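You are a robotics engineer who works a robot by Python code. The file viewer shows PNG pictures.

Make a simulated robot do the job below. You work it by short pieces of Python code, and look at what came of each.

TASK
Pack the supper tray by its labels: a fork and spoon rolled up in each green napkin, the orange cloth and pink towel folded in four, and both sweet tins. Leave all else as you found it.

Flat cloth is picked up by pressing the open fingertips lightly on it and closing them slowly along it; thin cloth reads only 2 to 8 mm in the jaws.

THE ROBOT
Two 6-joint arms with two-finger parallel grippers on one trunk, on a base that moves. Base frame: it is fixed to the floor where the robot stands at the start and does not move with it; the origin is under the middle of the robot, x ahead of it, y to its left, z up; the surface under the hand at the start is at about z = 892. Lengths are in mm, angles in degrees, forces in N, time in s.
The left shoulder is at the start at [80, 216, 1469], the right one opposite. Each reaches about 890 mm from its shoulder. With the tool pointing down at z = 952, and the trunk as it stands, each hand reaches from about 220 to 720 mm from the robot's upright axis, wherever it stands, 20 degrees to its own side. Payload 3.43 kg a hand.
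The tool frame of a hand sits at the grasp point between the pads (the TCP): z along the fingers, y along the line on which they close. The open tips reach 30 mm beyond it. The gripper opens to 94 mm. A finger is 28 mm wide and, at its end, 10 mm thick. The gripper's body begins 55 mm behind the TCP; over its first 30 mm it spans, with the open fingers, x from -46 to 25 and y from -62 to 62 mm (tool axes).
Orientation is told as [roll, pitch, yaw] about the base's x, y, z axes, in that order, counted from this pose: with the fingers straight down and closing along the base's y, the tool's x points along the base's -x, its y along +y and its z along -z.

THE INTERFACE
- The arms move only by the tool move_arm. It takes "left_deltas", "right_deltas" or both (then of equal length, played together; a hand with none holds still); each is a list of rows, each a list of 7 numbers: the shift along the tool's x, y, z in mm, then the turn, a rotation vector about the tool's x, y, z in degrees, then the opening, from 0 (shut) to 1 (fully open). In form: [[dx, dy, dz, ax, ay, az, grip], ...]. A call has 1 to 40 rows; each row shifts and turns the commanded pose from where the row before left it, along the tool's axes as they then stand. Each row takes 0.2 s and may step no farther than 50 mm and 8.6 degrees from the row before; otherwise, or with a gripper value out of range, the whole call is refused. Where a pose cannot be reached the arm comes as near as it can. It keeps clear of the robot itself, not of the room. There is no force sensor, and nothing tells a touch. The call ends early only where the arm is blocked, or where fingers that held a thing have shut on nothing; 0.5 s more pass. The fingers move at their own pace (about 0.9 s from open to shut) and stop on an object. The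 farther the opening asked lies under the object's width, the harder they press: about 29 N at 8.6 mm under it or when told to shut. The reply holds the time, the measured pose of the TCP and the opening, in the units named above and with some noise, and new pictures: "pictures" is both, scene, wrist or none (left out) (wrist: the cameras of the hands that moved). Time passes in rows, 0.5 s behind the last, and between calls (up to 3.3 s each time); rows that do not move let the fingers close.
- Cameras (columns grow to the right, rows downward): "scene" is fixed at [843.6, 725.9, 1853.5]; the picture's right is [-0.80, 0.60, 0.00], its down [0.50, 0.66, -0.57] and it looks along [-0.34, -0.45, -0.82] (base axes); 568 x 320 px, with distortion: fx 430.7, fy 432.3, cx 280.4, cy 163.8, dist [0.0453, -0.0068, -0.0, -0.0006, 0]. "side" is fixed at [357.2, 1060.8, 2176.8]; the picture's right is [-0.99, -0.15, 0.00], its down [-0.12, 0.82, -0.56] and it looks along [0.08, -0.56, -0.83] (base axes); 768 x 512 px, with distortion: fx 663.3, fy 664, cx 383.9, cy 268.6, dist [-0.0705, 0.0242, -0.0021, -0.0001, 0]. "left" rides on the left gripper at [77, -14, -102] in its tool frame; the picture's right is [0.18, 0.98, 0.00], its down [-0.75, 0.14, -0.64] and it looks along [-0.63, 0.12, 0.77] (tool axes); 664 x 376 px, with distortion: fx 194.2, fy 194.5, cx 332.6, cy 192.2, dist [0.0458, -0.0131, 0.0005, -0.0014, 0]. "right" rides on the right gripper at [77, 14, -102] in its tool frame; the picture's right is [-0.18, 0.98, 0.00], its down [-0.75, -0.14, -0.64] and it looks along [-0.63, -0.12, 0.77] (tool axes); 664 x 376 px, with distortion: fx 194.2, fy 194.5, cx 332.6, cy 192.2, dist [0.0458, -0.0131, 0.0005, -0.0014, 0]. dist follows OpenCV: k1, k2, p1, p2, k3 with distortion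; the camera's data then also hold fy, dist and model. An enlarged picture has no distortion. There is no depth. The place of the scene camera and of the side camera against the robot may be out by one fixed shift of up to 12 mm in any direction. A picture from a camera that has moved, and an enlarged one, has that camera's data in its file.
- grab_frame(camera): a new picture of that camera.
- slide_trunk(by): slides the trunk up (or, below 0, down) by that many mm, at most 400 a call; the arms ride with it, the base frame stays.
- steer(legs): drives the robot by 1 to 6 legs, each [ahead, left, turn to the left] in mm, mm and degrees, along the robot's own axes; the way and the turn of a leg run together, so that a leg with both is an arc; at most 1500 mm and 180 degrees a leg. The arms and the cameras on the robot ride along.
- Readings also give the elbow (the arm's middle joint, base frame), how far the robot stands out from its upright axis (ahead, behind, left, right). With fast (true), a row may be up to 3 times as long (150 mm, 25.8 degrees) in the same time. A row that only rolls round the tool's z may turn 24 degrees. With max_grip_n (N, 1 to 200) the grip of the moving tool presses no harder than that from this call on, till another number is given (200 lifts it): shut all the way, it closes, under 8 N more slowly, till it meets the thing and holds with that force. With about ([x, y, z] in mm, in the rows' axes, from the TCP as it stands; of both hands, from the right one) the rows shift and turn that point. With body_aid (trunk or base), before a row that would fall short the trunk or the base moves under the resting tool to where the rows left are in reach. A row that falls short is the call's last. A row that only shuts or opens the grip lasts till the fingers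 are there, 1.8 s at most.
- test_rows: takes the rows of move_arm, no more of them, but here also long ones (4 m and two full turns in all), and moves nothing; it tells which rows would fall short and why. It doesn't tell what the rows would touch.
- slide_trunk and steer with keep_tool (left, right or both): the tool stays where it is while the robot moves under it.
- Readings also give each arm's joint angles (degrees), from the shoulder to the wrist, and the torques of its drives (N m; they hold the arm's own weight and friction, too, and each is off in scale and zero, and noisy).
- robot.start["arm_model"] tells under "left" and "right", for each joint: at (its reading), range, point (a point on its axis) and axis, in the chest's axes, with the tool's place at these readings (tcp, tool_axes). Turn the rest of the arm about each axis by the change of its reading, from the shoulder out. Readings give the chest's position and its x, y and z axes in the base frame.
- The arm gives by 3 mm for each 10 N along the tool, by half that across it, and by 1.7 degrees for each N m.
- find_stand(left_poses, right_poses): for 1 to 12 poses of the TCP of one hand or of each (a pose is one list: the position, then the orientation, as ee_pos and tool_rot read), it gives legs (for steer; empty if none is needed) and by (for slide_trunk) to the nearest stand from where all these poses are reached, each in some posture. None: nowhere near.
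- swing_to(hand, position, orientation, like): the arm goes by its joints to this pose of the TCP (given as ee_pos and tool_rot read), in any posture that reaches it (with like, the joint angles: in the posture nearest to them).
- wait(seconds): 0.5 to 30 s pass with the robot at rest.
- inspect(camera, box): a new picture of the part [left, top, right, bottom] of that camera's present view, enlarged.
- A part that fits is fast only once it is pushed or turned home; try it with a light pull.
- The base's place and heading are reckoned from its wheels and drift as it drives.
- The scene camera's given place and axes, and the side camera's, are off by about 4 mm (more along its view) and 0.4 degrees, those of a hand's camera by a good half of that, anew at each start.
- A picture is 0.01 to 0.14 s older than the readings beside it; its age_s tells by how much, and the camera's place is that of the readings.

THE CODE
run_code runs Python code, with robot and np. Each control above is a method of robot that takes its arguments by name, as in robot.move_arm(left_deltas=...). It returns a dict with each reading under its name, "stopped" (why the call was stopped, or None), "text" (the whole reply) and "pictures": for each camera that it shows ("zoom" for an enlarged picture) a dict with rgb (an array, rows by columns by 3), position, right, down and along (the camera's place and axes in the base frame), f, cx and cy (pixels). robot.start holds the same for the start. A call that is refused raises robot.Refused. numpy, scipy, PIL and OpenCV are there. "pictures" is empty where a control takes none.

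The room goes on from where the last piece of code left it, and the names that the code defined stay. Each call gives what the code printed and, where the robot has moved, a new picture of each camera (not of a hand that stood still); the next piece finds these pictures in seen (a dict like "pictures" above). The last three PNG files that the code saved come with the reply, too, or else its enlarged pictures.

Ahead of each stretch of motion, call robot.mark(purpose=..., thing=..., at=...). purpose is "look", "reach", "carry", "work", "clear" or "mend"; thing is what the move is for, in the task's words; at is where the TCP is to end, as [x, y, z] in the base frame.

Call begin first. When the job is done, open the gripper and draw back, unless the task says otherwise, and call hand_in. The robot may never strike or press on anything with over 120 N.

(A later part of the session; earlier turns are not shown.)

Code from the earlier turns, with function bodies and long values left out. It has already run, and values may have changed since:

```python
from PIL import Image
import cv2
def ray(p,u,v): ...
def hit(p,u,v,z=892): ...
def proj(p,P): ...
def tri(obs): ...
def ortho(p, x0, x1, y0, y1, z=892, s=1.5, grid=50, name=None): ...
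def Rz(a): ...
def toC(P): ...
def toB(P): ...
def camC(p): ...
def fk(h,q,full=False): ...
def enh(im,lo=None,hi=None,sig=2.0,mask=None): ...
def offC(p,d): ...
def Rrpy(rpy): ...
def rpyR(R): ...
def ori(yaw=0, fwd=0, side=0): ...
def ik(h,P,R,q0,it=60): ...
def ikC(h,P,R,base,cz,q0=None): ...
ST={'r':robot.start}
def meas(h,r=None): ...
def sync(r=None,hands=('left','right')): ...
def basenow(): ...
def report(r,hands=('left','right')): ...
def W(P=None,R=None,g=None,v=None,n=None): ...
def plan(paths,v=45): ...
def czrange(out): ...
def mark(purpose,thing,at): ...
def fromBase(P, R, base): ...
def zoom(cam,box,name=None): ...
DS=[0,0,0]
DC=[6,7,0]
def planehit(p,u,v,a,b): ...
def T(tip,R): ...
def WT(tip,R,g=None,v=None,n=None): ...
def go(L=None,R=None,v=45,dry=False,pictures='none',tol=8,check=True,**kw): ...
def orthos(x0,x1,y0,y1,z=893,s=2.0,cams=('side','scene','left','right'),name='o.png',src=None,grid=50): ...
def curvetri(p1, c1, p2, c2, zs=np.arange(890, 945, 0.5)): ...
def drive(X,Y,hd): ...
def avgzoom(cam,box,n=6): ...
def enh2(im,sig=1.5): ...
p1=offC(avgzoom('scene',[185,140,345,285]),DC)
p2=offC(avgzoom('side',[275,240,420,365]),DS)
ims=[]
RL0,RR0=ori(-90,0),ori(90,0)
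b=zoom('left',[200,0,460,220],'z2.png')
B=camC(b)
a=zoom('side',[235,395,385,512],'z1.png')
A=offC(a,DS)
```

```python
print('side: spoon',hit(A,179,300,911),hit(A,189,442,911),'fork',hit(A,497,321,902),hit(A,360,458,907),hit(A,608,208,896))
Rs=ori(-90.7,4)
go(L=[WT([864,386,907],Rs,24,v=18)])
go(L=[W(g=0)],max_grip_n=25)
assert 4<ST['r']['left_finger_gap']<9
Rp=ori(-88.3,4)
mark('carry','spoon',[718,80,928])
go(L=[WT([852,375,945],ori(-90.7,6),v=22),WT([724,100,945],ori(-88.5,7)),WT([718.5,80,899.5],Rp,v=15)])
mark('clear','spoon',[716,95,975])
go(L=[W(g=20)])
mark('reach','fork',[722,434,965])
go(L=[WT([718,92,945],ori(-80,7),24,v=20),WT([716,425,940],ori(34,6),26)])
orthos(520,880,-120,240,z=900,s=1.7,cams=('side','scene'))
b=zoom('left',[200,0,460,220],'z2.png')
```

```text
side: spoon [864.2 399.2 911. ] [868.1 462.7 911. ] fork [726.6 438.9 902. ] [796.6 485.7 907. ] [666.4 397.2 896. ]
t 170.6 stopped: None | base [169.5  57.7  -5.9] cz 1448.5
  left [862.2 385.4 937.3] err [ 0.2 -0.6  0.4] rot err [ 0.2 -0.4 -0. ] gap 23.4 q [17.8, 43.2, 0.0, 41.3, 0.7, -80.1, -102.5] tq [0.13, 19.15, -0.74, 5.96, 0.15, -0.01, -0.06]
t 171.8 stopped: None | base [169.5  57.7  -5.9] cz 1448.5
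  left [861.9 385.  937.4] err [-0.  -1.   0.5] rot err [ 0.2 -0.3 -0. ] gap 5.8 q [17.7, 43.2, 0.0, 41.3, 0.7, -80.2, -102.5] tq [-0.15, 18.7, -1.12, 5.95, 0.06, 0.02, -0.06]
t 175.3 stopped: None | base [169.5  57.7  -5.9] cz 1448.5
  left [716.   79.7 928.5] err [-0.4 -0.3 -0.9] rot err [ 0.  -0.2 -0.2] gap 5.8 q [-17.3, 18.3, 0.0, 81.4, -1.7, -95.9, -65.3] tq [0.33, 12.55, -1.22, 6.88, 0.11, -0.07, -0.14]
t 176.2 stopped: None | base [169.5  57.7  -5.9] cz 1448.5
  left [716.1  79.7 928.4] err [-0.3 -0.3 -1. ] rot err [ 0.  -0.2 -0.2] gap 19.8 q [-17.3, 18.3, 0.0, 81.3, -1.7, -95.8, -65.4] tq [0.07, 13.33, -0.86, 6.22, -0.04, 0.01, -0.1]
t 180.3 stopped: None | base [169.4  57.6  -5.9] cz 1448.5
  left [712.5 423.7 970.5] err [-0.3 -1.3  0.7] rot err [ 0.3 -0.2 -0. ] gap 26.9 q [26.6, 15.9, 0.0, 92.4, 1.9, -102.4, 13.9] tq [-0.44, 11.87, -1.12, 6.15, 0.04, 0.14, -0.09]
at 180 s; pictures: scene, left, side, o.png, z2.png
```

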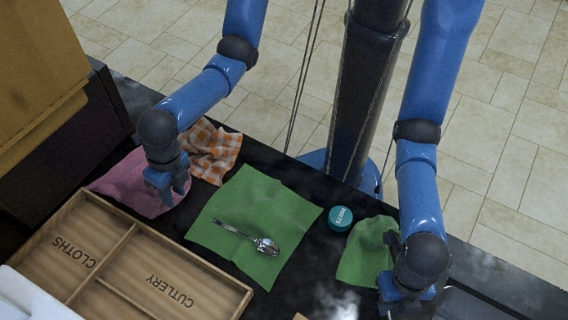

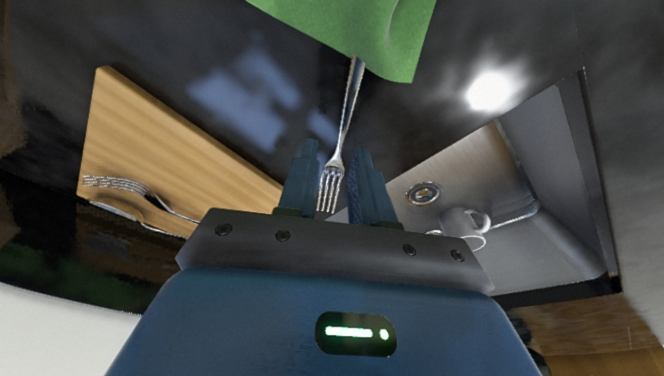

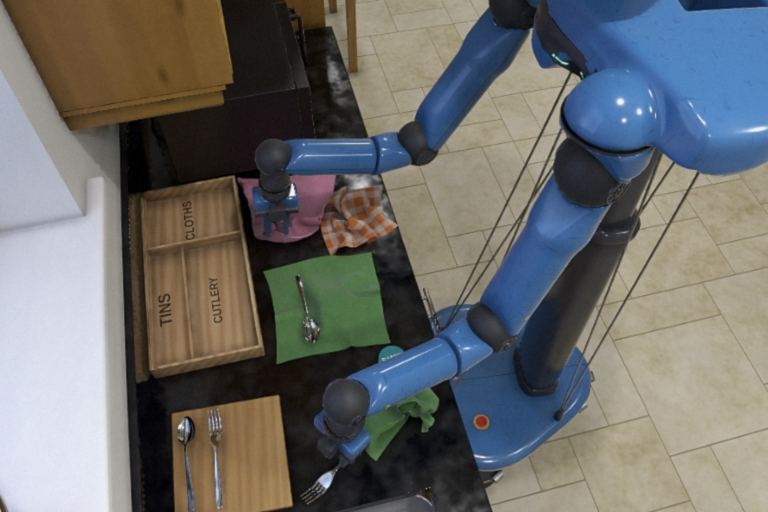

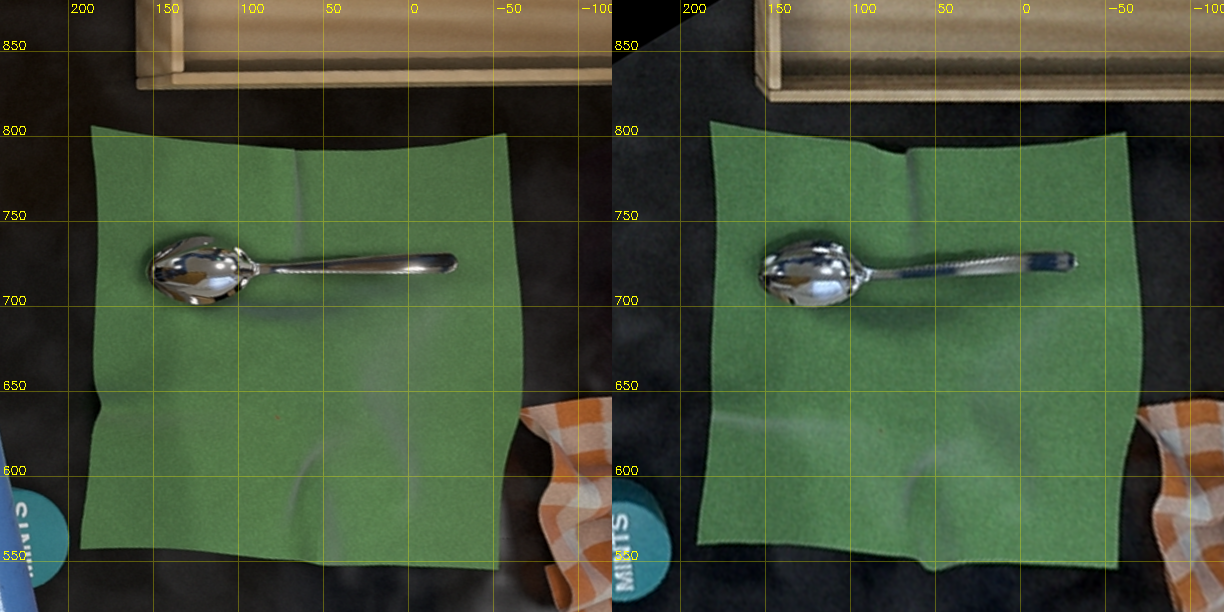

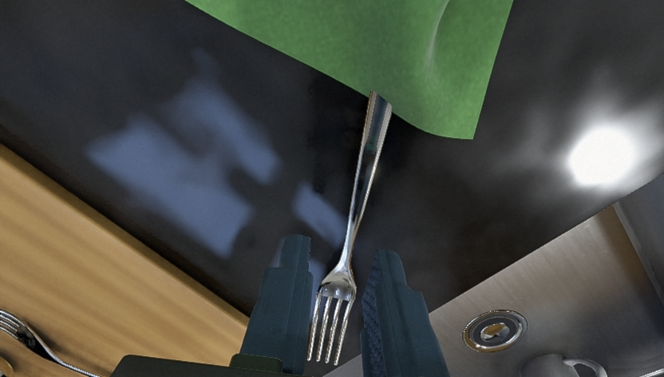

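```python
Rk=ori(34,2)
go(L=[WT([717.6,432.8,895.5],Rk,24,v=18)])
go(L=[W(g=0)])
assert 4<ST['r']['left_finger_gap']<9
mark('carry','fork',[699,53,928])
Rq=ori(-87,2)
go(L=[WT([735,444,905],Rk,v=20),WT([758,458,925],ori(34,3),v=20),WT([745,400,962],ori(10,5)),WT([700,75,948],ori(-87,6)),WT([699.3,53,898.5],Rq,v=13)])
orthos(520,880,-120,240,z=900,s=1.7,cams=('side','scene'))
b=zoom('left',[200,0,460,220],'z2.png');c=zoom('right',[260,130,520,280],'z3.png')
```

```text
t 181.3 stopped: None | base [169.5  57.7  -5.9] cz 1448.5
  left [717.5 432.2 926.3] err [ 1.  -0.6  0.8] rot err [ 0.1 -0.2 -0. ] gap 23.8 q [26.8, 18.4, 0.0, 81.0, 0.7, -97.3, 13.3] tq [0.22, 12.7, -1.36, 6.42, 0.12, 0.03, -0.14]
t 182.4 stopped: None | base [169.5  57.7  -5.9] cz 1448.5
  left [716.2 432.2 926.7] err [-0.3 -0.6  1.2] rot err [ 0.2 -0.1 -0. ] gap 6.6 q [26.8, 18.2, 0.0, 81.2, 0.6, -97.4, 13.3] tq [-0.06, 12.65, -0.9, 6.31, 0.18, 0.06, -0.04]
t 187.6 stopped: None | base [169.5  57.7  -5.9] cz 1448.6
  left [698.6  52.6 928.6] err [ 0.3 -0.4  0.1] rot err [0.1 0.1 0. ] gap 6.4 q [-20.8, 18.9, 0.0, 80.6, -1.0, -97.8, -60.2] tq [0.11, 12.34, -1.12, 5.07, 0.26, -0.08, -0.05]
at 188 s; pictures: scene, left, side, o.png, z2.png, z3.png
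```

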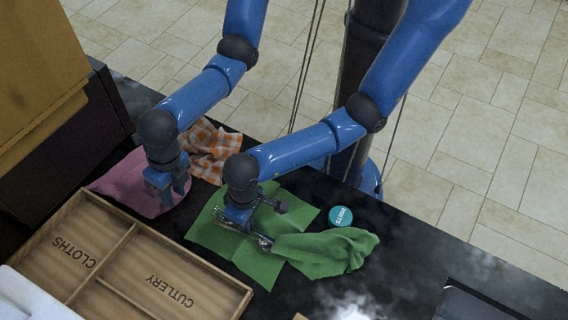

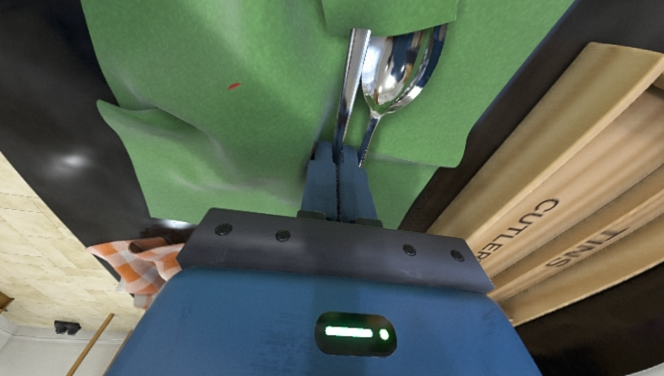

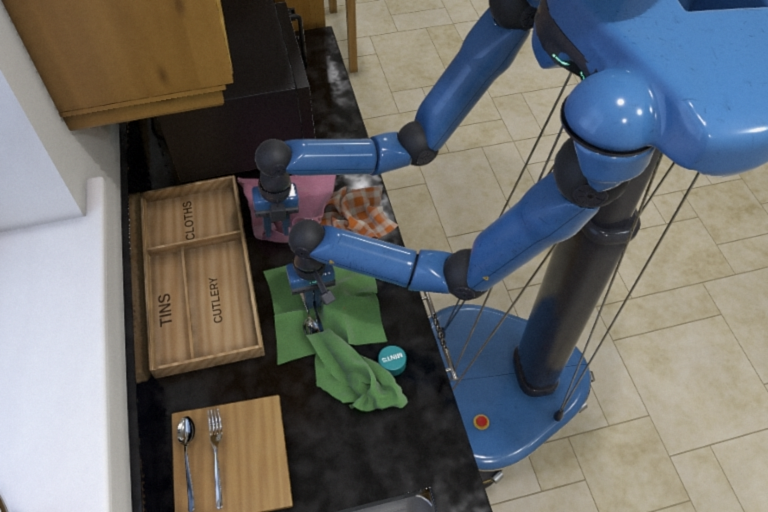

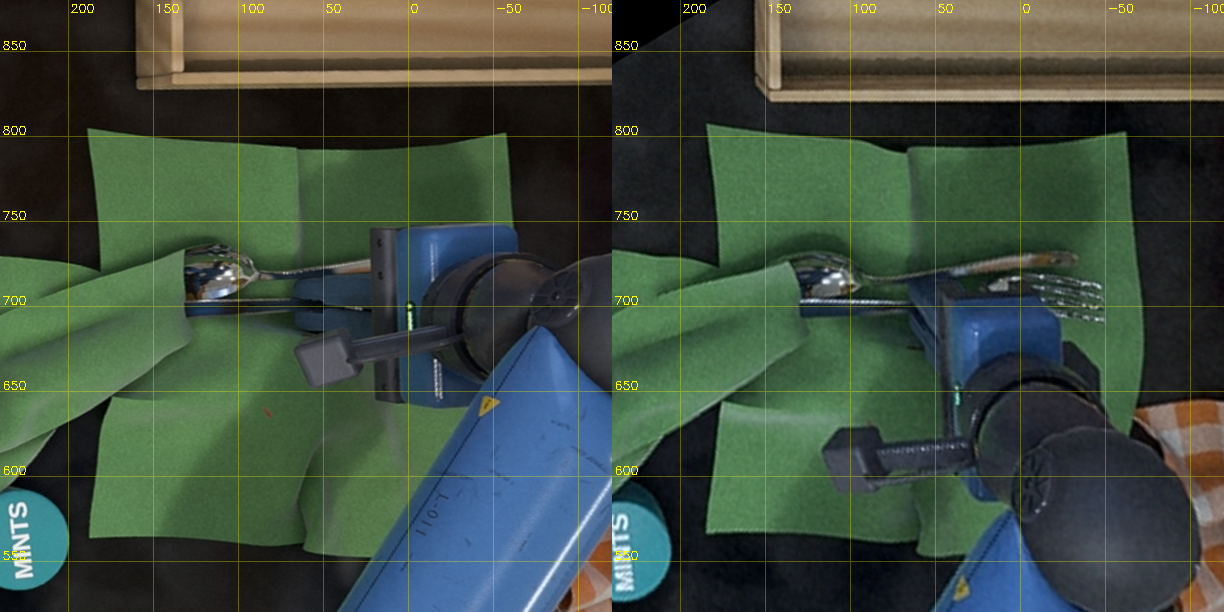

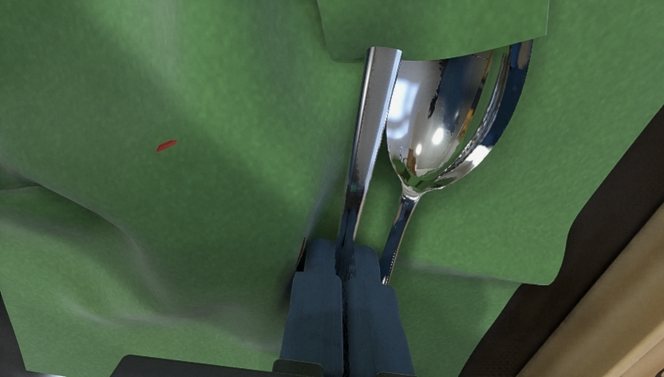

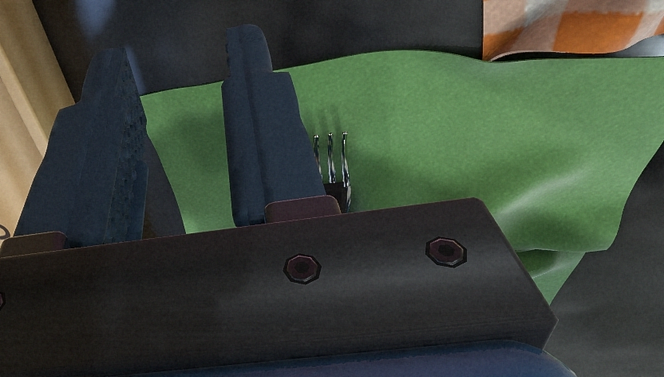

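```python
mark('mend','green napkin',[690,222,922])
go(L=[W(g=15)])
go(L=[WT([699,58,940],ori(-87,4),20,v=20),WT([690,215,942],ori(-90,3),36),WT([690,224,891.5],ori(-90,0),36,v=18)],
   R=[WT([748,-110,965],ori(90,6),20),WT([703,30,945],ori(93,3),16),WT([700,48,899.5],ori(93,2),16,v=18)])
c=zoom('right',[200,0,460,220],'z3.png');b=zoom('left',[200,0,460,220],'z2.png')
```

```text
t 192.8 stopped: None | base [169.5  57.7  -5.9] cz 1448.5
  left [697.9  52.  927.3] err [-0.3 -1.  -1.2] rot err [0.1 0.1 0. ] gap 15.4 q [-20.9, 18.8, 0.0, 80.6, -1.0, -97.6, -60.1] tq [0.13, 13.19, -1.13, 5.91, 0.08, -0.09, -0.08]
t 195.6 stopped: None | base [169.4  57.8  -5.9] cz 1448.6
  left [690.  223.4 924.1] err [ 0.  -0.6  2.6] rot err [ 0.2 -0.  -0.1] gap 36.3 q [0.3, 10.7, 0.0, 91.2, -0.2, -102.0, -84.4] tq [0.58, 8.72, -1.01, 4.03, 0.05, 0.1, -0.14]
  right [696.7  46.9 930. ] err [-2.2 -1.1  0.5] rot err [-0.2 -0.1  0.2] gap 16.6 q [-30.5, 25.7, 0.0, 70.3, -1.0, -94.2, -68.9] tq [0.4, 16.21, -0.12, 7.2, -0.06, -0.09, -0.02]
at 196 s; pictures: scene, right, left, side, z3.png, z2.png
```

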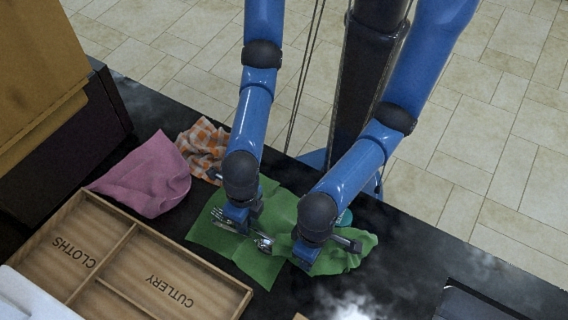

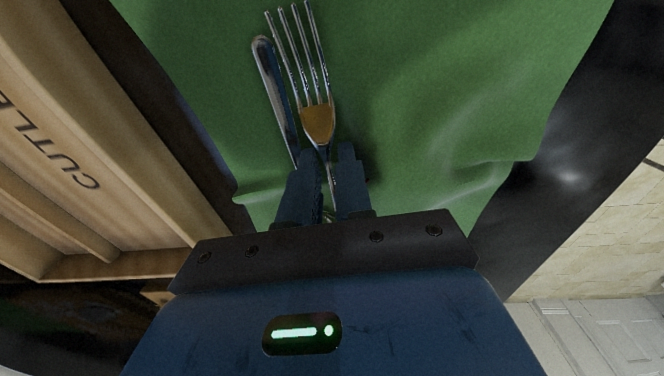

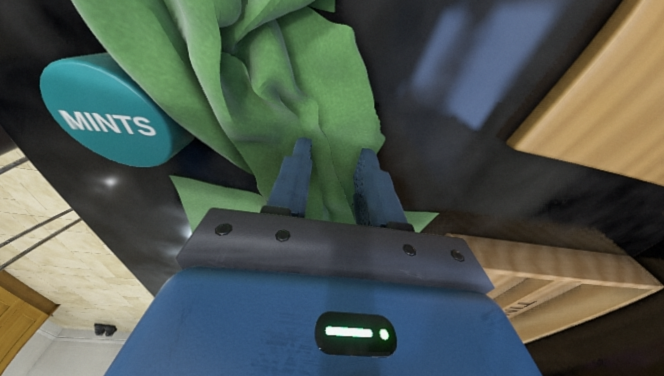

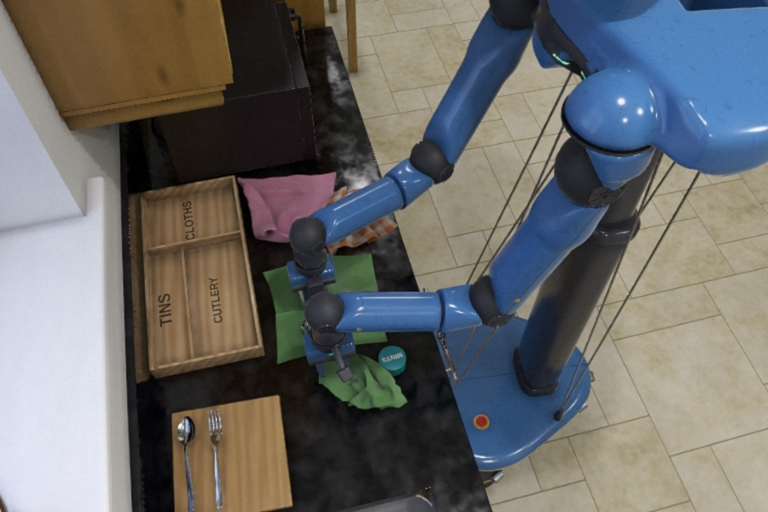

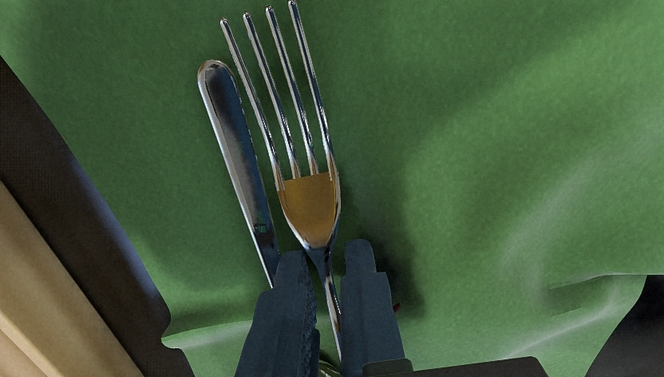

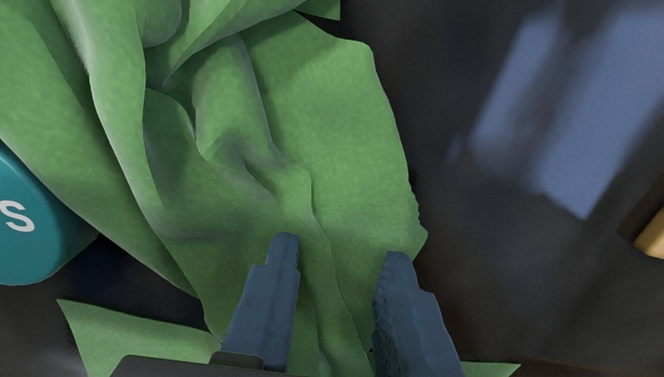

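```python
go(L=[WT([690,229,892],ori(-90,0),0,n=2),W(n=2)],R=[WT([700,48,899.5],ori(93,2),0,n=2),W(n=2)])
assert 4<ST['r']['right_finger_gap']<9
go(L=[WT([690,245,902],ori(-90,0)),WT([700,370,915],ori(-90,0))],v=16)
orthos(520,880,-120,440,z=897,s=1.3,cams=('side','scene'))
b=zoom('left',[180,60,480,240],'z2.png')
```

```text
t 197.1 stopped: None | base [169.5  57.7  -5.9] cz 1448.5
  left [690.2 227.8 924.5] err [ 0.2 -1.2  2.5] rot err [ 0.3 -0.1 -0.2] gap 1.9 q [0.8, 10.6, 0.0, 91.4, -0.3, -102.0, -85.0] tq [0.1, 8.84, -1.06, 4.27, -0.04, -0.2, -0.09]
  right [697.2  47.4 929.9] err [-1.7 -0.6  0.4] rot err [-0.1  0.1  0.4] gap 6.9 q [-30.4, 25.9, 0.0, 70.0, -0.8, -94.3, -69.1] tq [0.86, 16.69, -0.17, 7.21, -0.43, -0.12, 0.01]
t 199.6 stopped: None | base [169.5  57.7  -5.9] cz 1448.5
  left [700.4 369.5 946.1] err [ 0.4 -0.5  1.1] rot err [ 0.4  0.1 -0.2] gap 1.9 q [19.4, 14.2, 0.0, 90.5, -0.5, -104.8, -103.7] tq [-0.24, 11.65, -1.08, 6.45, 0.04, 0.03, -0.06]
at 200 s; pictures: scene, right, left, side, o.png, z2.png
```

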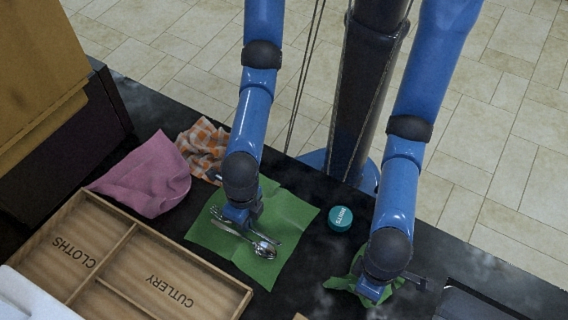

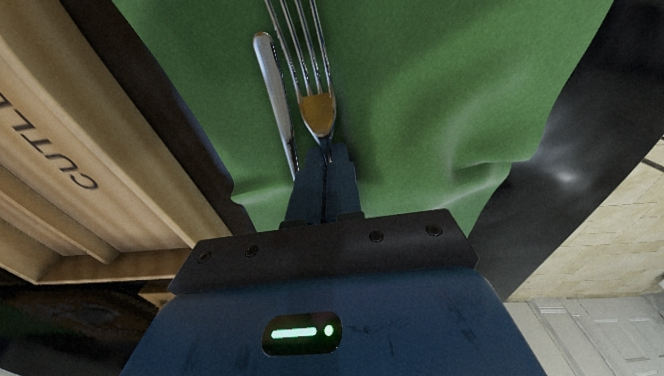

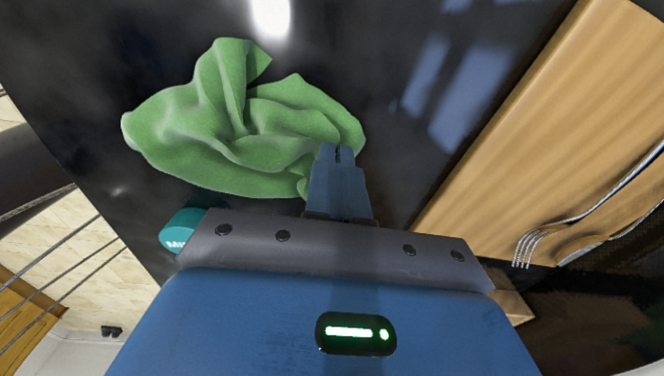

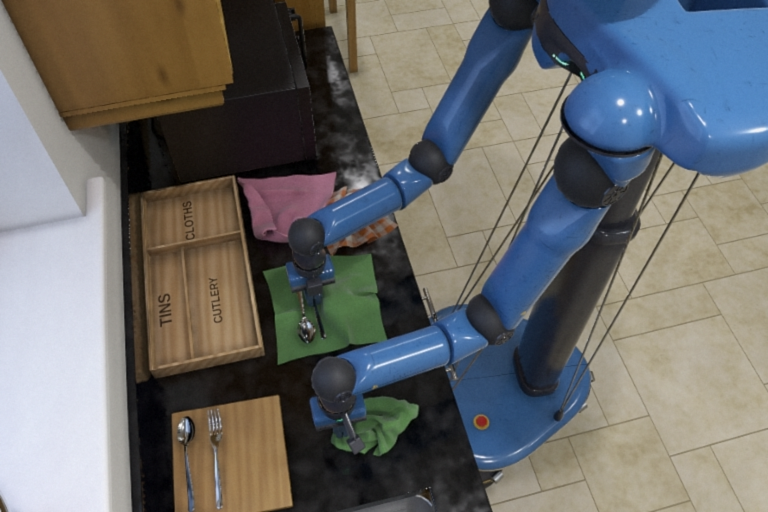

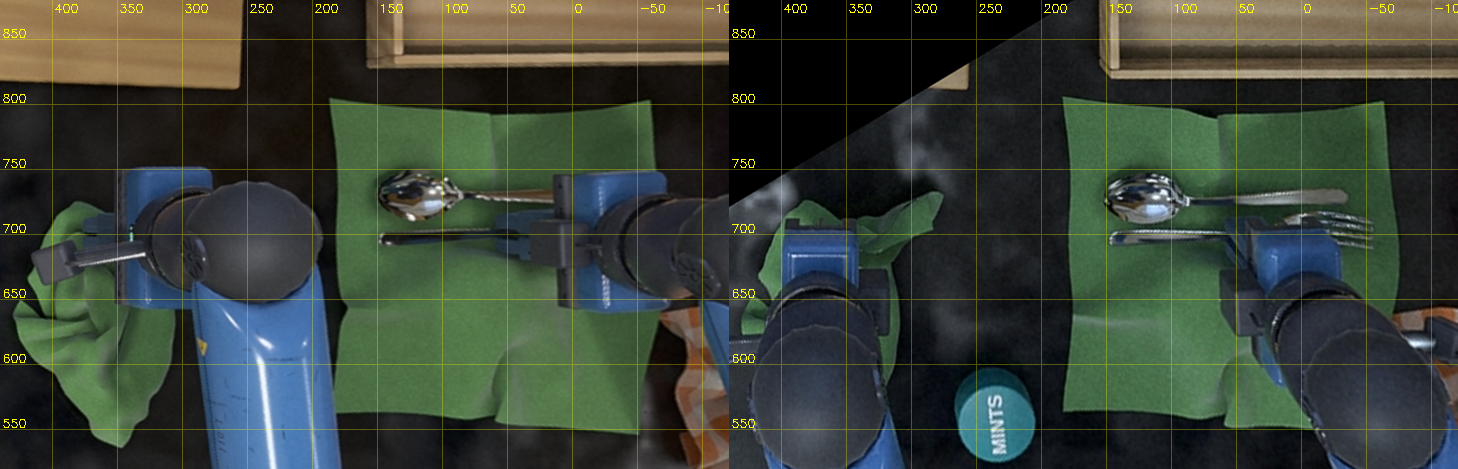

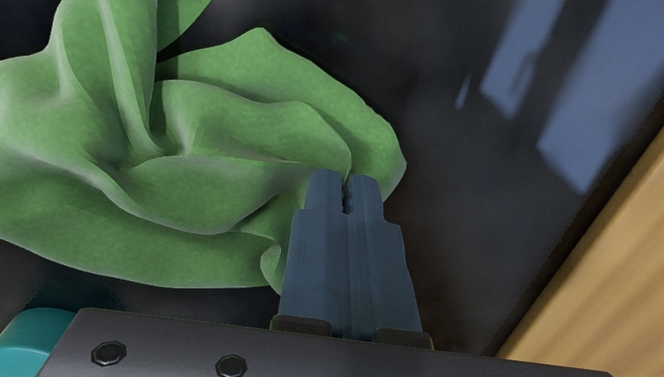

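```python
go(L=[WT([700,372,908],ori(-90,0),n=1),WT([700,372,903],ori(-90,0),n=1)],R=[WT([700,52,903],ori(92,2),n=1),WT([701,56,899.5],ori(91,2),n=1)])
mark('clear','fork',[780,-45,965])
go(L=[W(g=30)],R=[W(g=15)])
YL,YR=169,-45
eL,eR=803.5,801.0
RL0,RR0=ori(-92,0),ori(91,0)
mark('reach','green napkin',[eL-17,YL,921])
go(L=[WT([705,365,945],ori(-90,3),30,v=25),WT([eL-20,YL+8,935],ori(-92,2),28),WT([eL-17,YL,891.3],RL0,28,v=16)],
   R=[WT([702,52,940],ori(91,3),18,v=25),WT([eR-20,YR,935],ori(91,2),28),WT([eR-17,YR,891.3],RR0,28,v=16)])
c=zoom('right',[200,40,480,230],'z3.png');b=zoom('left',[180,40,460,230],'z2.png')
orthos(520,880,-120,240,z=897,s=1.7,cams=('side','scene'))
```

```text
t 200.5 stopped: None | base [169.5  57.7  -5.9] cz 1448.5
  left [699.5 371.1 934.4] err [-0.5 -0.9  1.4] rot err [ 0.5  0.1 -0.2] gap 1.9 q [19.6, 14.0, 0.0, 88.7, -0.5, -102.7, -103.9] tq [-0.03, 11.33, -1.2, 5.93, 0.0, 0.04, -0.12]
  right [699.1  55.9 929.5] err [-0.8 -0.1  0. ] rot err [-0.2 -0.   0.2] gap 6.9 q [-31.3, 26.7, 0.0, 68.7, -1.0, -93.6, -66.1] tq [0.7, 16.86, -0.1, 6.8, -0.06, 0.05, -0.03]
t 201.6 stopped: None | base [169.5  57.7  -5.9] cz 1448.5
  left [700.2 371.  933.8] err [ 0.2 -1.   0.8] rot err [ 0.5  0.1 -0.2] gap 30.1 q [19.6, 14.0, 0.0, 88.6, -0.5, -102.6, -103.9] tq [-0.02, 11.52, -0.85, 6.33, 0.07, -0.05, -0.1]
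  right [699.4  55.8 929.2] err [-0.5 -0.2 -0.3] rot err [-0.2 -0.   0.2] gap 14.7 q [-31.3, 26.7, 0.0, 68.6, -1.0, -93.6, -66.1] tq [0.3, 16.58, -0.27, 7.06, -0.06, -0.04, 0.01]
t 204.8 stopped: None | base [169.5  57.7  -5.9] cz 1448.5
  left [786.9 167.6 923.5] err [ 0.4 -1.4  2.2] rot err [ 0.5 -0.3  0.2] gap 26.9 q [-4.9, 28.6, 0.0, 64.5, -0.5, -92.9, -80.9] tq [-0.21, 13.05, -1.09, 4.55, 0.11, -0.15, -0.07]
  right [783.1 -45.2 923.2] err [-0.9 -0.2  1.9] rot err [-0.1 -0.   0.3] gap 27.7 q [-18.1, 39.0, 0.0, 46.3, -0.1, -85.4, -79.3] tq [0.3, 18.47, -0.13, 5.8, -0.02, -0.05, -0.01]
at 205 s; pictures: scene, right, left, side, z3.png, z2.png, o.png
```

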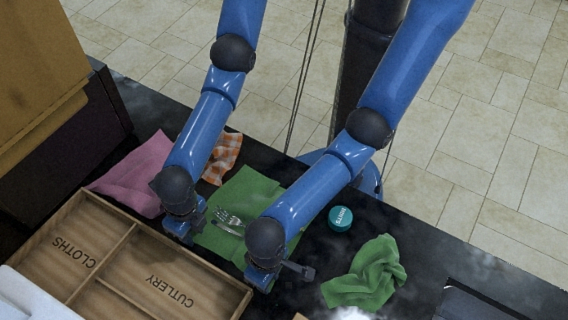

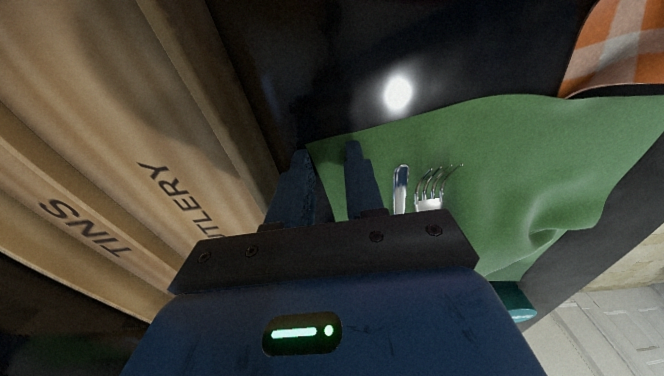

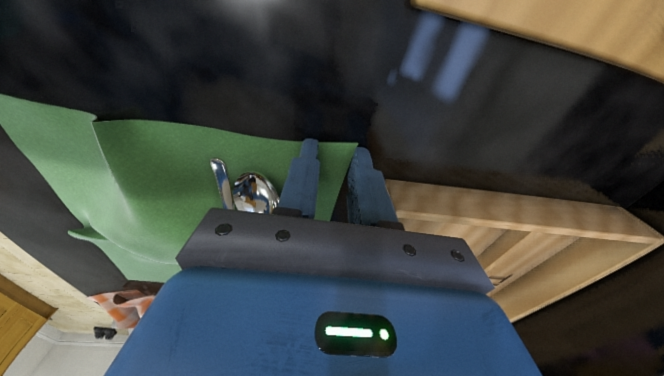

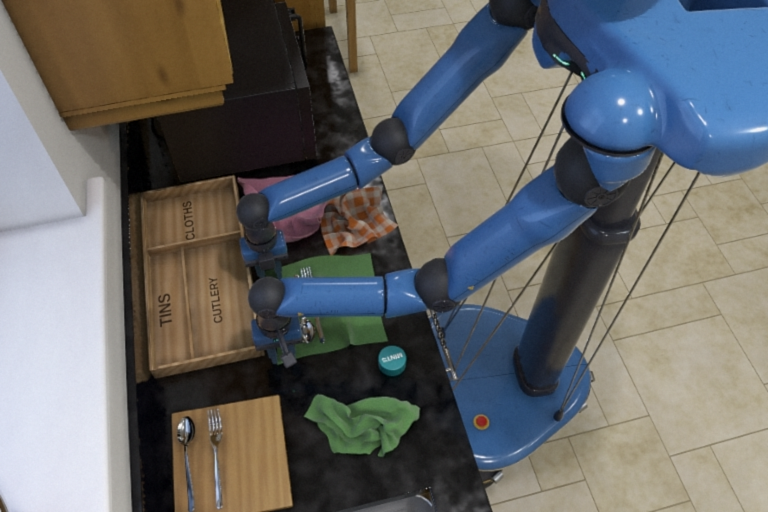

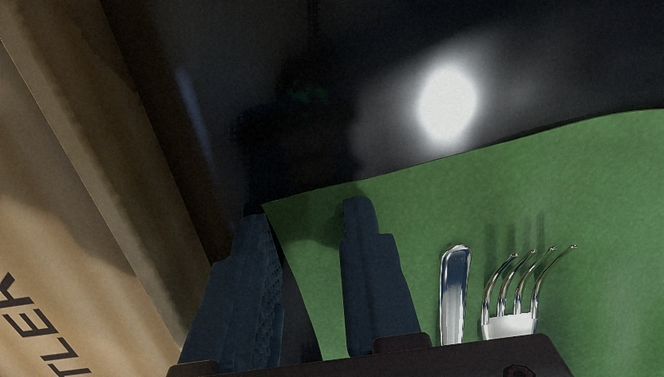

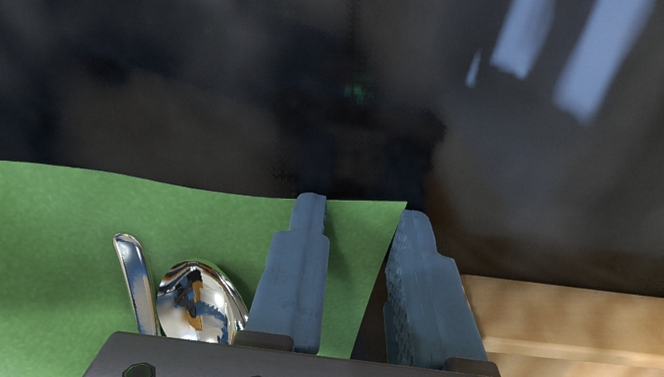

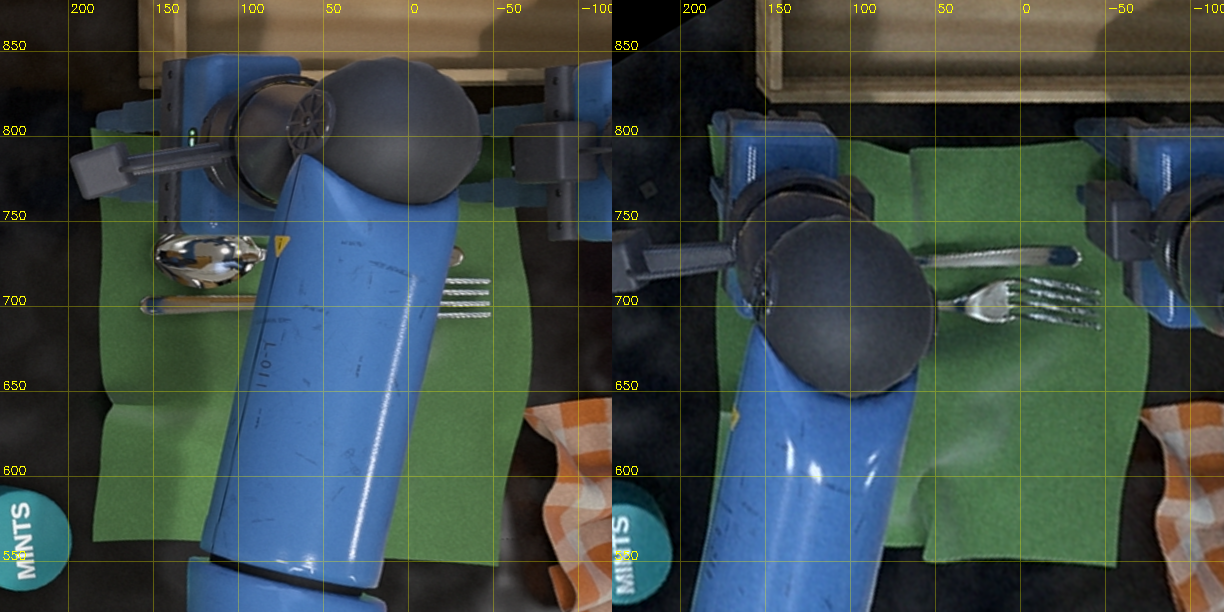

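```python
mark('work','green napkin',[685,173,937])
go(L=[WT([eL-29,YL,891.5],RL0,0,n=3),W(n=2)],R=[WT([eR-29,YR,891.5],RR0,0,n=3),W(n=2)])
assert min(ST['r']['left_finger_gap'],ST['r']['right_finger_gap'])>0.7
go(L=[WT([766,170,910],ori(-91,8)),WT([746,171,926],ori(-91,20)),WT([723,172,927],ori(-91,32)),WT([704,173,916],ori(-91,40))],
   R=[WT([763,-46,910],ori(91,8)),WT([743,-47,926],ori(91,20)),WT([720,-48,928],ori(91,32)),WT([702,-49,921],ori(91,40))],v=16)
c=zoom('right',[230,60,490,240],'z3.png');b=zoom('left',[180,60,440,240],'z2.png')
orthos(520,850,-120,240,z=908,s=1.7,cams=('side','scene'))
```

```text
t 206.3 stopped: None | base [169.5  57.7  -5.9] cz 1448.5
  left [774.7 167.7 923.5] err [ 0.2 -1.3  2. ] rot err [ 0.5 -0.3 -0.2] gap 1.9 q [-5.1, 26.2, 0.0, 68.3, -0.5, -94.3, -81.1] tq [0.24, 12.31, -1.36, 4.87, 0.2, -0.23, -0.15]
  right [771.1 -45.2 923.2] err [-0.9 -0.2  1.7] rot err [-0.2 -0.2  0.3] gap 1.9 q [-18.3, 35.8, 0.0, 52.1, -0.2, -87.8, -79.0] tq [0.13, 17.49, -0.19, 6.17, -0.01, -0.07, -0.01]
t 208.3 stopped: None | base [169.5  57.7  -5.9] cz 1448.5
  left [683.4 171.4 939.7] err [-1.4 -1.6  0.7] rot err [ 0.1 -0.5 -0.2] gap 1.9 q [-12.5, -9.6, 0.0, 108.1, -13.7, -60.3, -70.1] tq [1.31, 5.26, -1.23, 7.05, -0.73, 0.47, -0.05]
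  right [681.3 -49.  944.8] err [-1.5  0.   0.8] rot err [ 0.  -0.2  0.4] gap 1.9 q [-25.3, -2.0, 0.0, 101.6, -13.6, -61.6, -69.7] tq [1.55, 8.31, -0.19, 7.79, -0.92, 0.49, 0.02]
at 208 s; pictures: scene, right, left, side, z3.png, z2.png, o.png
```

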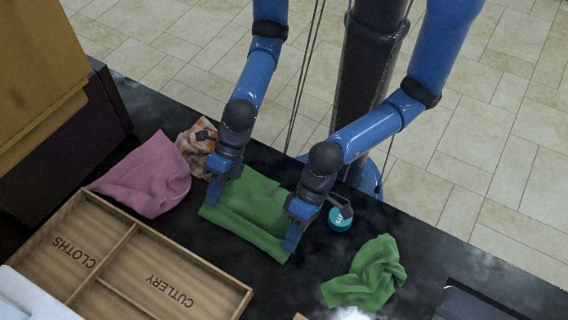

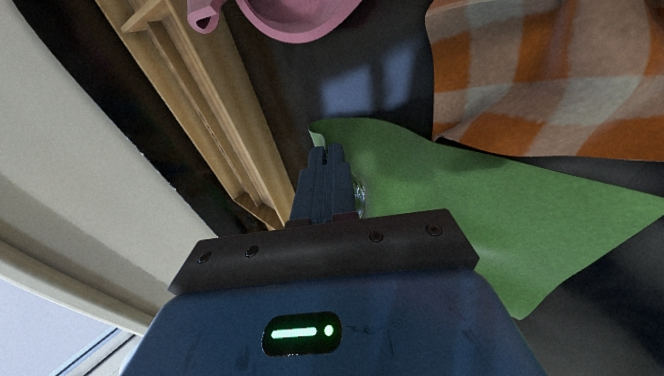

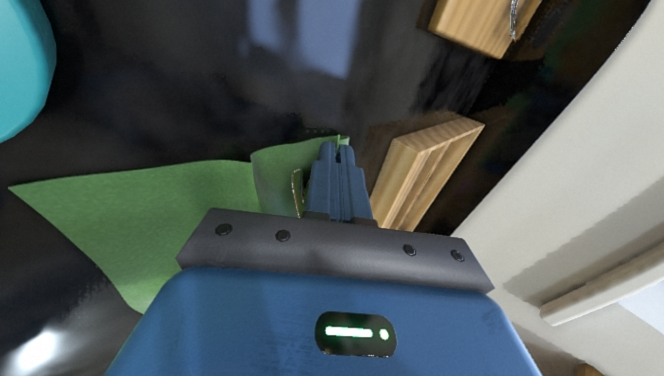

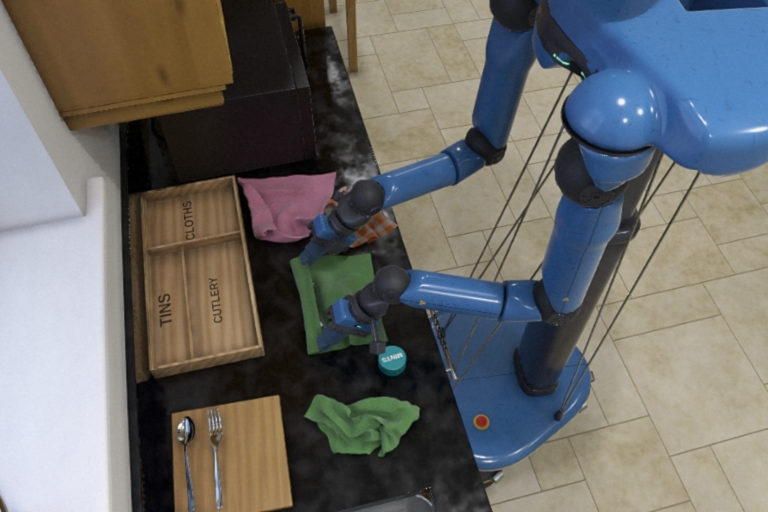

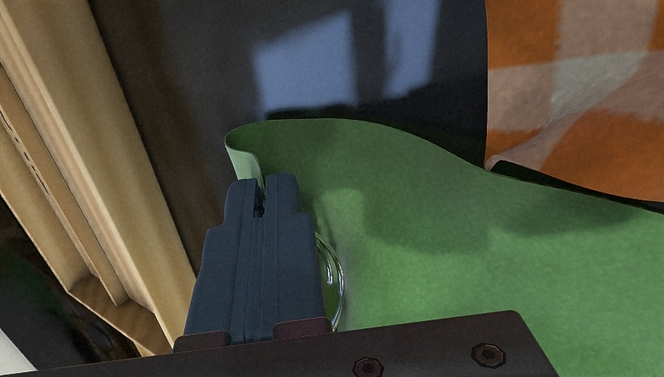

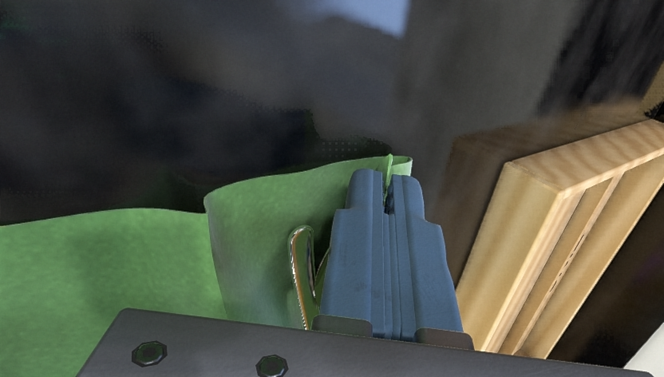

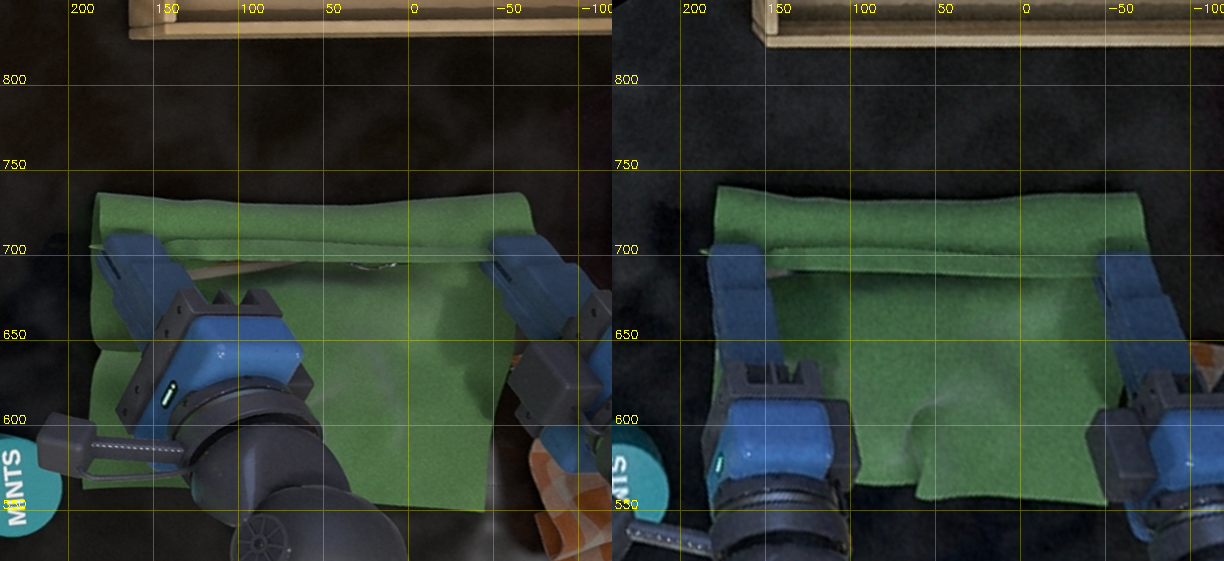

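```python
go(L=[WT([697,171,913],ori(-91,40),n=2)],R=[WT([695,-47,919],ori(91,40),n=2)])
mark('clear','green napkin',[575,174,965])
go(L=[W(g=20)],R=[W(g=20)])
mark('reach','green napkin',[578,174,960])
go(L=[WT([675,171,932],ori(-91,38),24),WT([582,174,935],ori(-92,6),28)],
   R=[WT([673,-47,938],ori(91,38),24),WT([568,-32,935],ori(88,6),28)],v=25)
c=zoom('right',[150,30,470,240],'z3.png');b=zoom('left',[200,30,520,240],'z2.png')
orthos(500,800,-120,240,z=895,s=1.7,cams=('side','scene','left','right'))
```

```text
t 209.4 stopped: None | base [169.5  57.7  -5.9] cz 1448.5
  left [677.9 169.8 935.1] err [ 0.2 -1.2 -0.9] rot err [ 0.3 -0.2 -0.1] gap 1.9 q [-13.2, -10.4, 0.0, 108.2, -14.4, -60.0, -69.0] tq [0.66, 5.35, -1.01, 6.7, -0.26, 0.47, -0.06]
  right [675.3 -47.7 942.1] err [-0.4 -0.7  0.1] rot err [-0.1 -0.   0.3] gap 1.9 q [-26.0, -2.9, 0.0, 102.2, -14.3, -61.7, -68.9] tq [0.56, 8.19, -0.16, 7.79, -0.48, 0.53, 0.0]
t 210.9 stopped: None | base [169.5  57.7  -5.9] cz 1448.5
  left [677.4 170.6 935.6] err [-0.3 -0.4 -0.4] rot err [ 0.3 -0.2 -0.1] gap 20.0 q [-13.1, -10.5, 0.0, 108.3, -14.3, -60.1, -69.1] tq [0.06, 5.18, -0.96, 6.78, -0.15, 0.7, -0.13]
  right [675.  -47.  941.6] err [-0.8  0.  -0.4] rot err [-0.1 -0.   0.3] gap 20.0 q [-26.1, -2.9, 0.0, 102.0, -14.4, -61.7, -68.7] tq [-0.02, 8.46, -0.2, 7.51, -0.35, 0.7, 0.03]
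t 213.0 stopped: None | base [169.5  57.7  -5.9] cz 1448.5
  left [579.1 173.2 964.7] err [ 0.3 -0.8 -0.1] rot err [ 0.4  0.1 -0. ] gap 28.0 q [-12.1, -6.9, 0.0, 118.8, -2.3, -106.4, -74.6] tq [0.36, 6.09, -1.04, 6.0, 0.04, 0.08, -0.07]
  right [564.4 -31.8 965.3] err [-0.5  0.2  0.5] rot err [-0.3  0.1  0.1] gap 28.0 q [-28.7, -0.2, 0.0, 112.0, -2.7, -106.4, -66.3] tq [0.97, 9.06, -0.17, 6.62, -0.05, 0.14, -0.02]
at 213 s; pictures: scene, right, left, side, z3.png, z2.png, o.png
```

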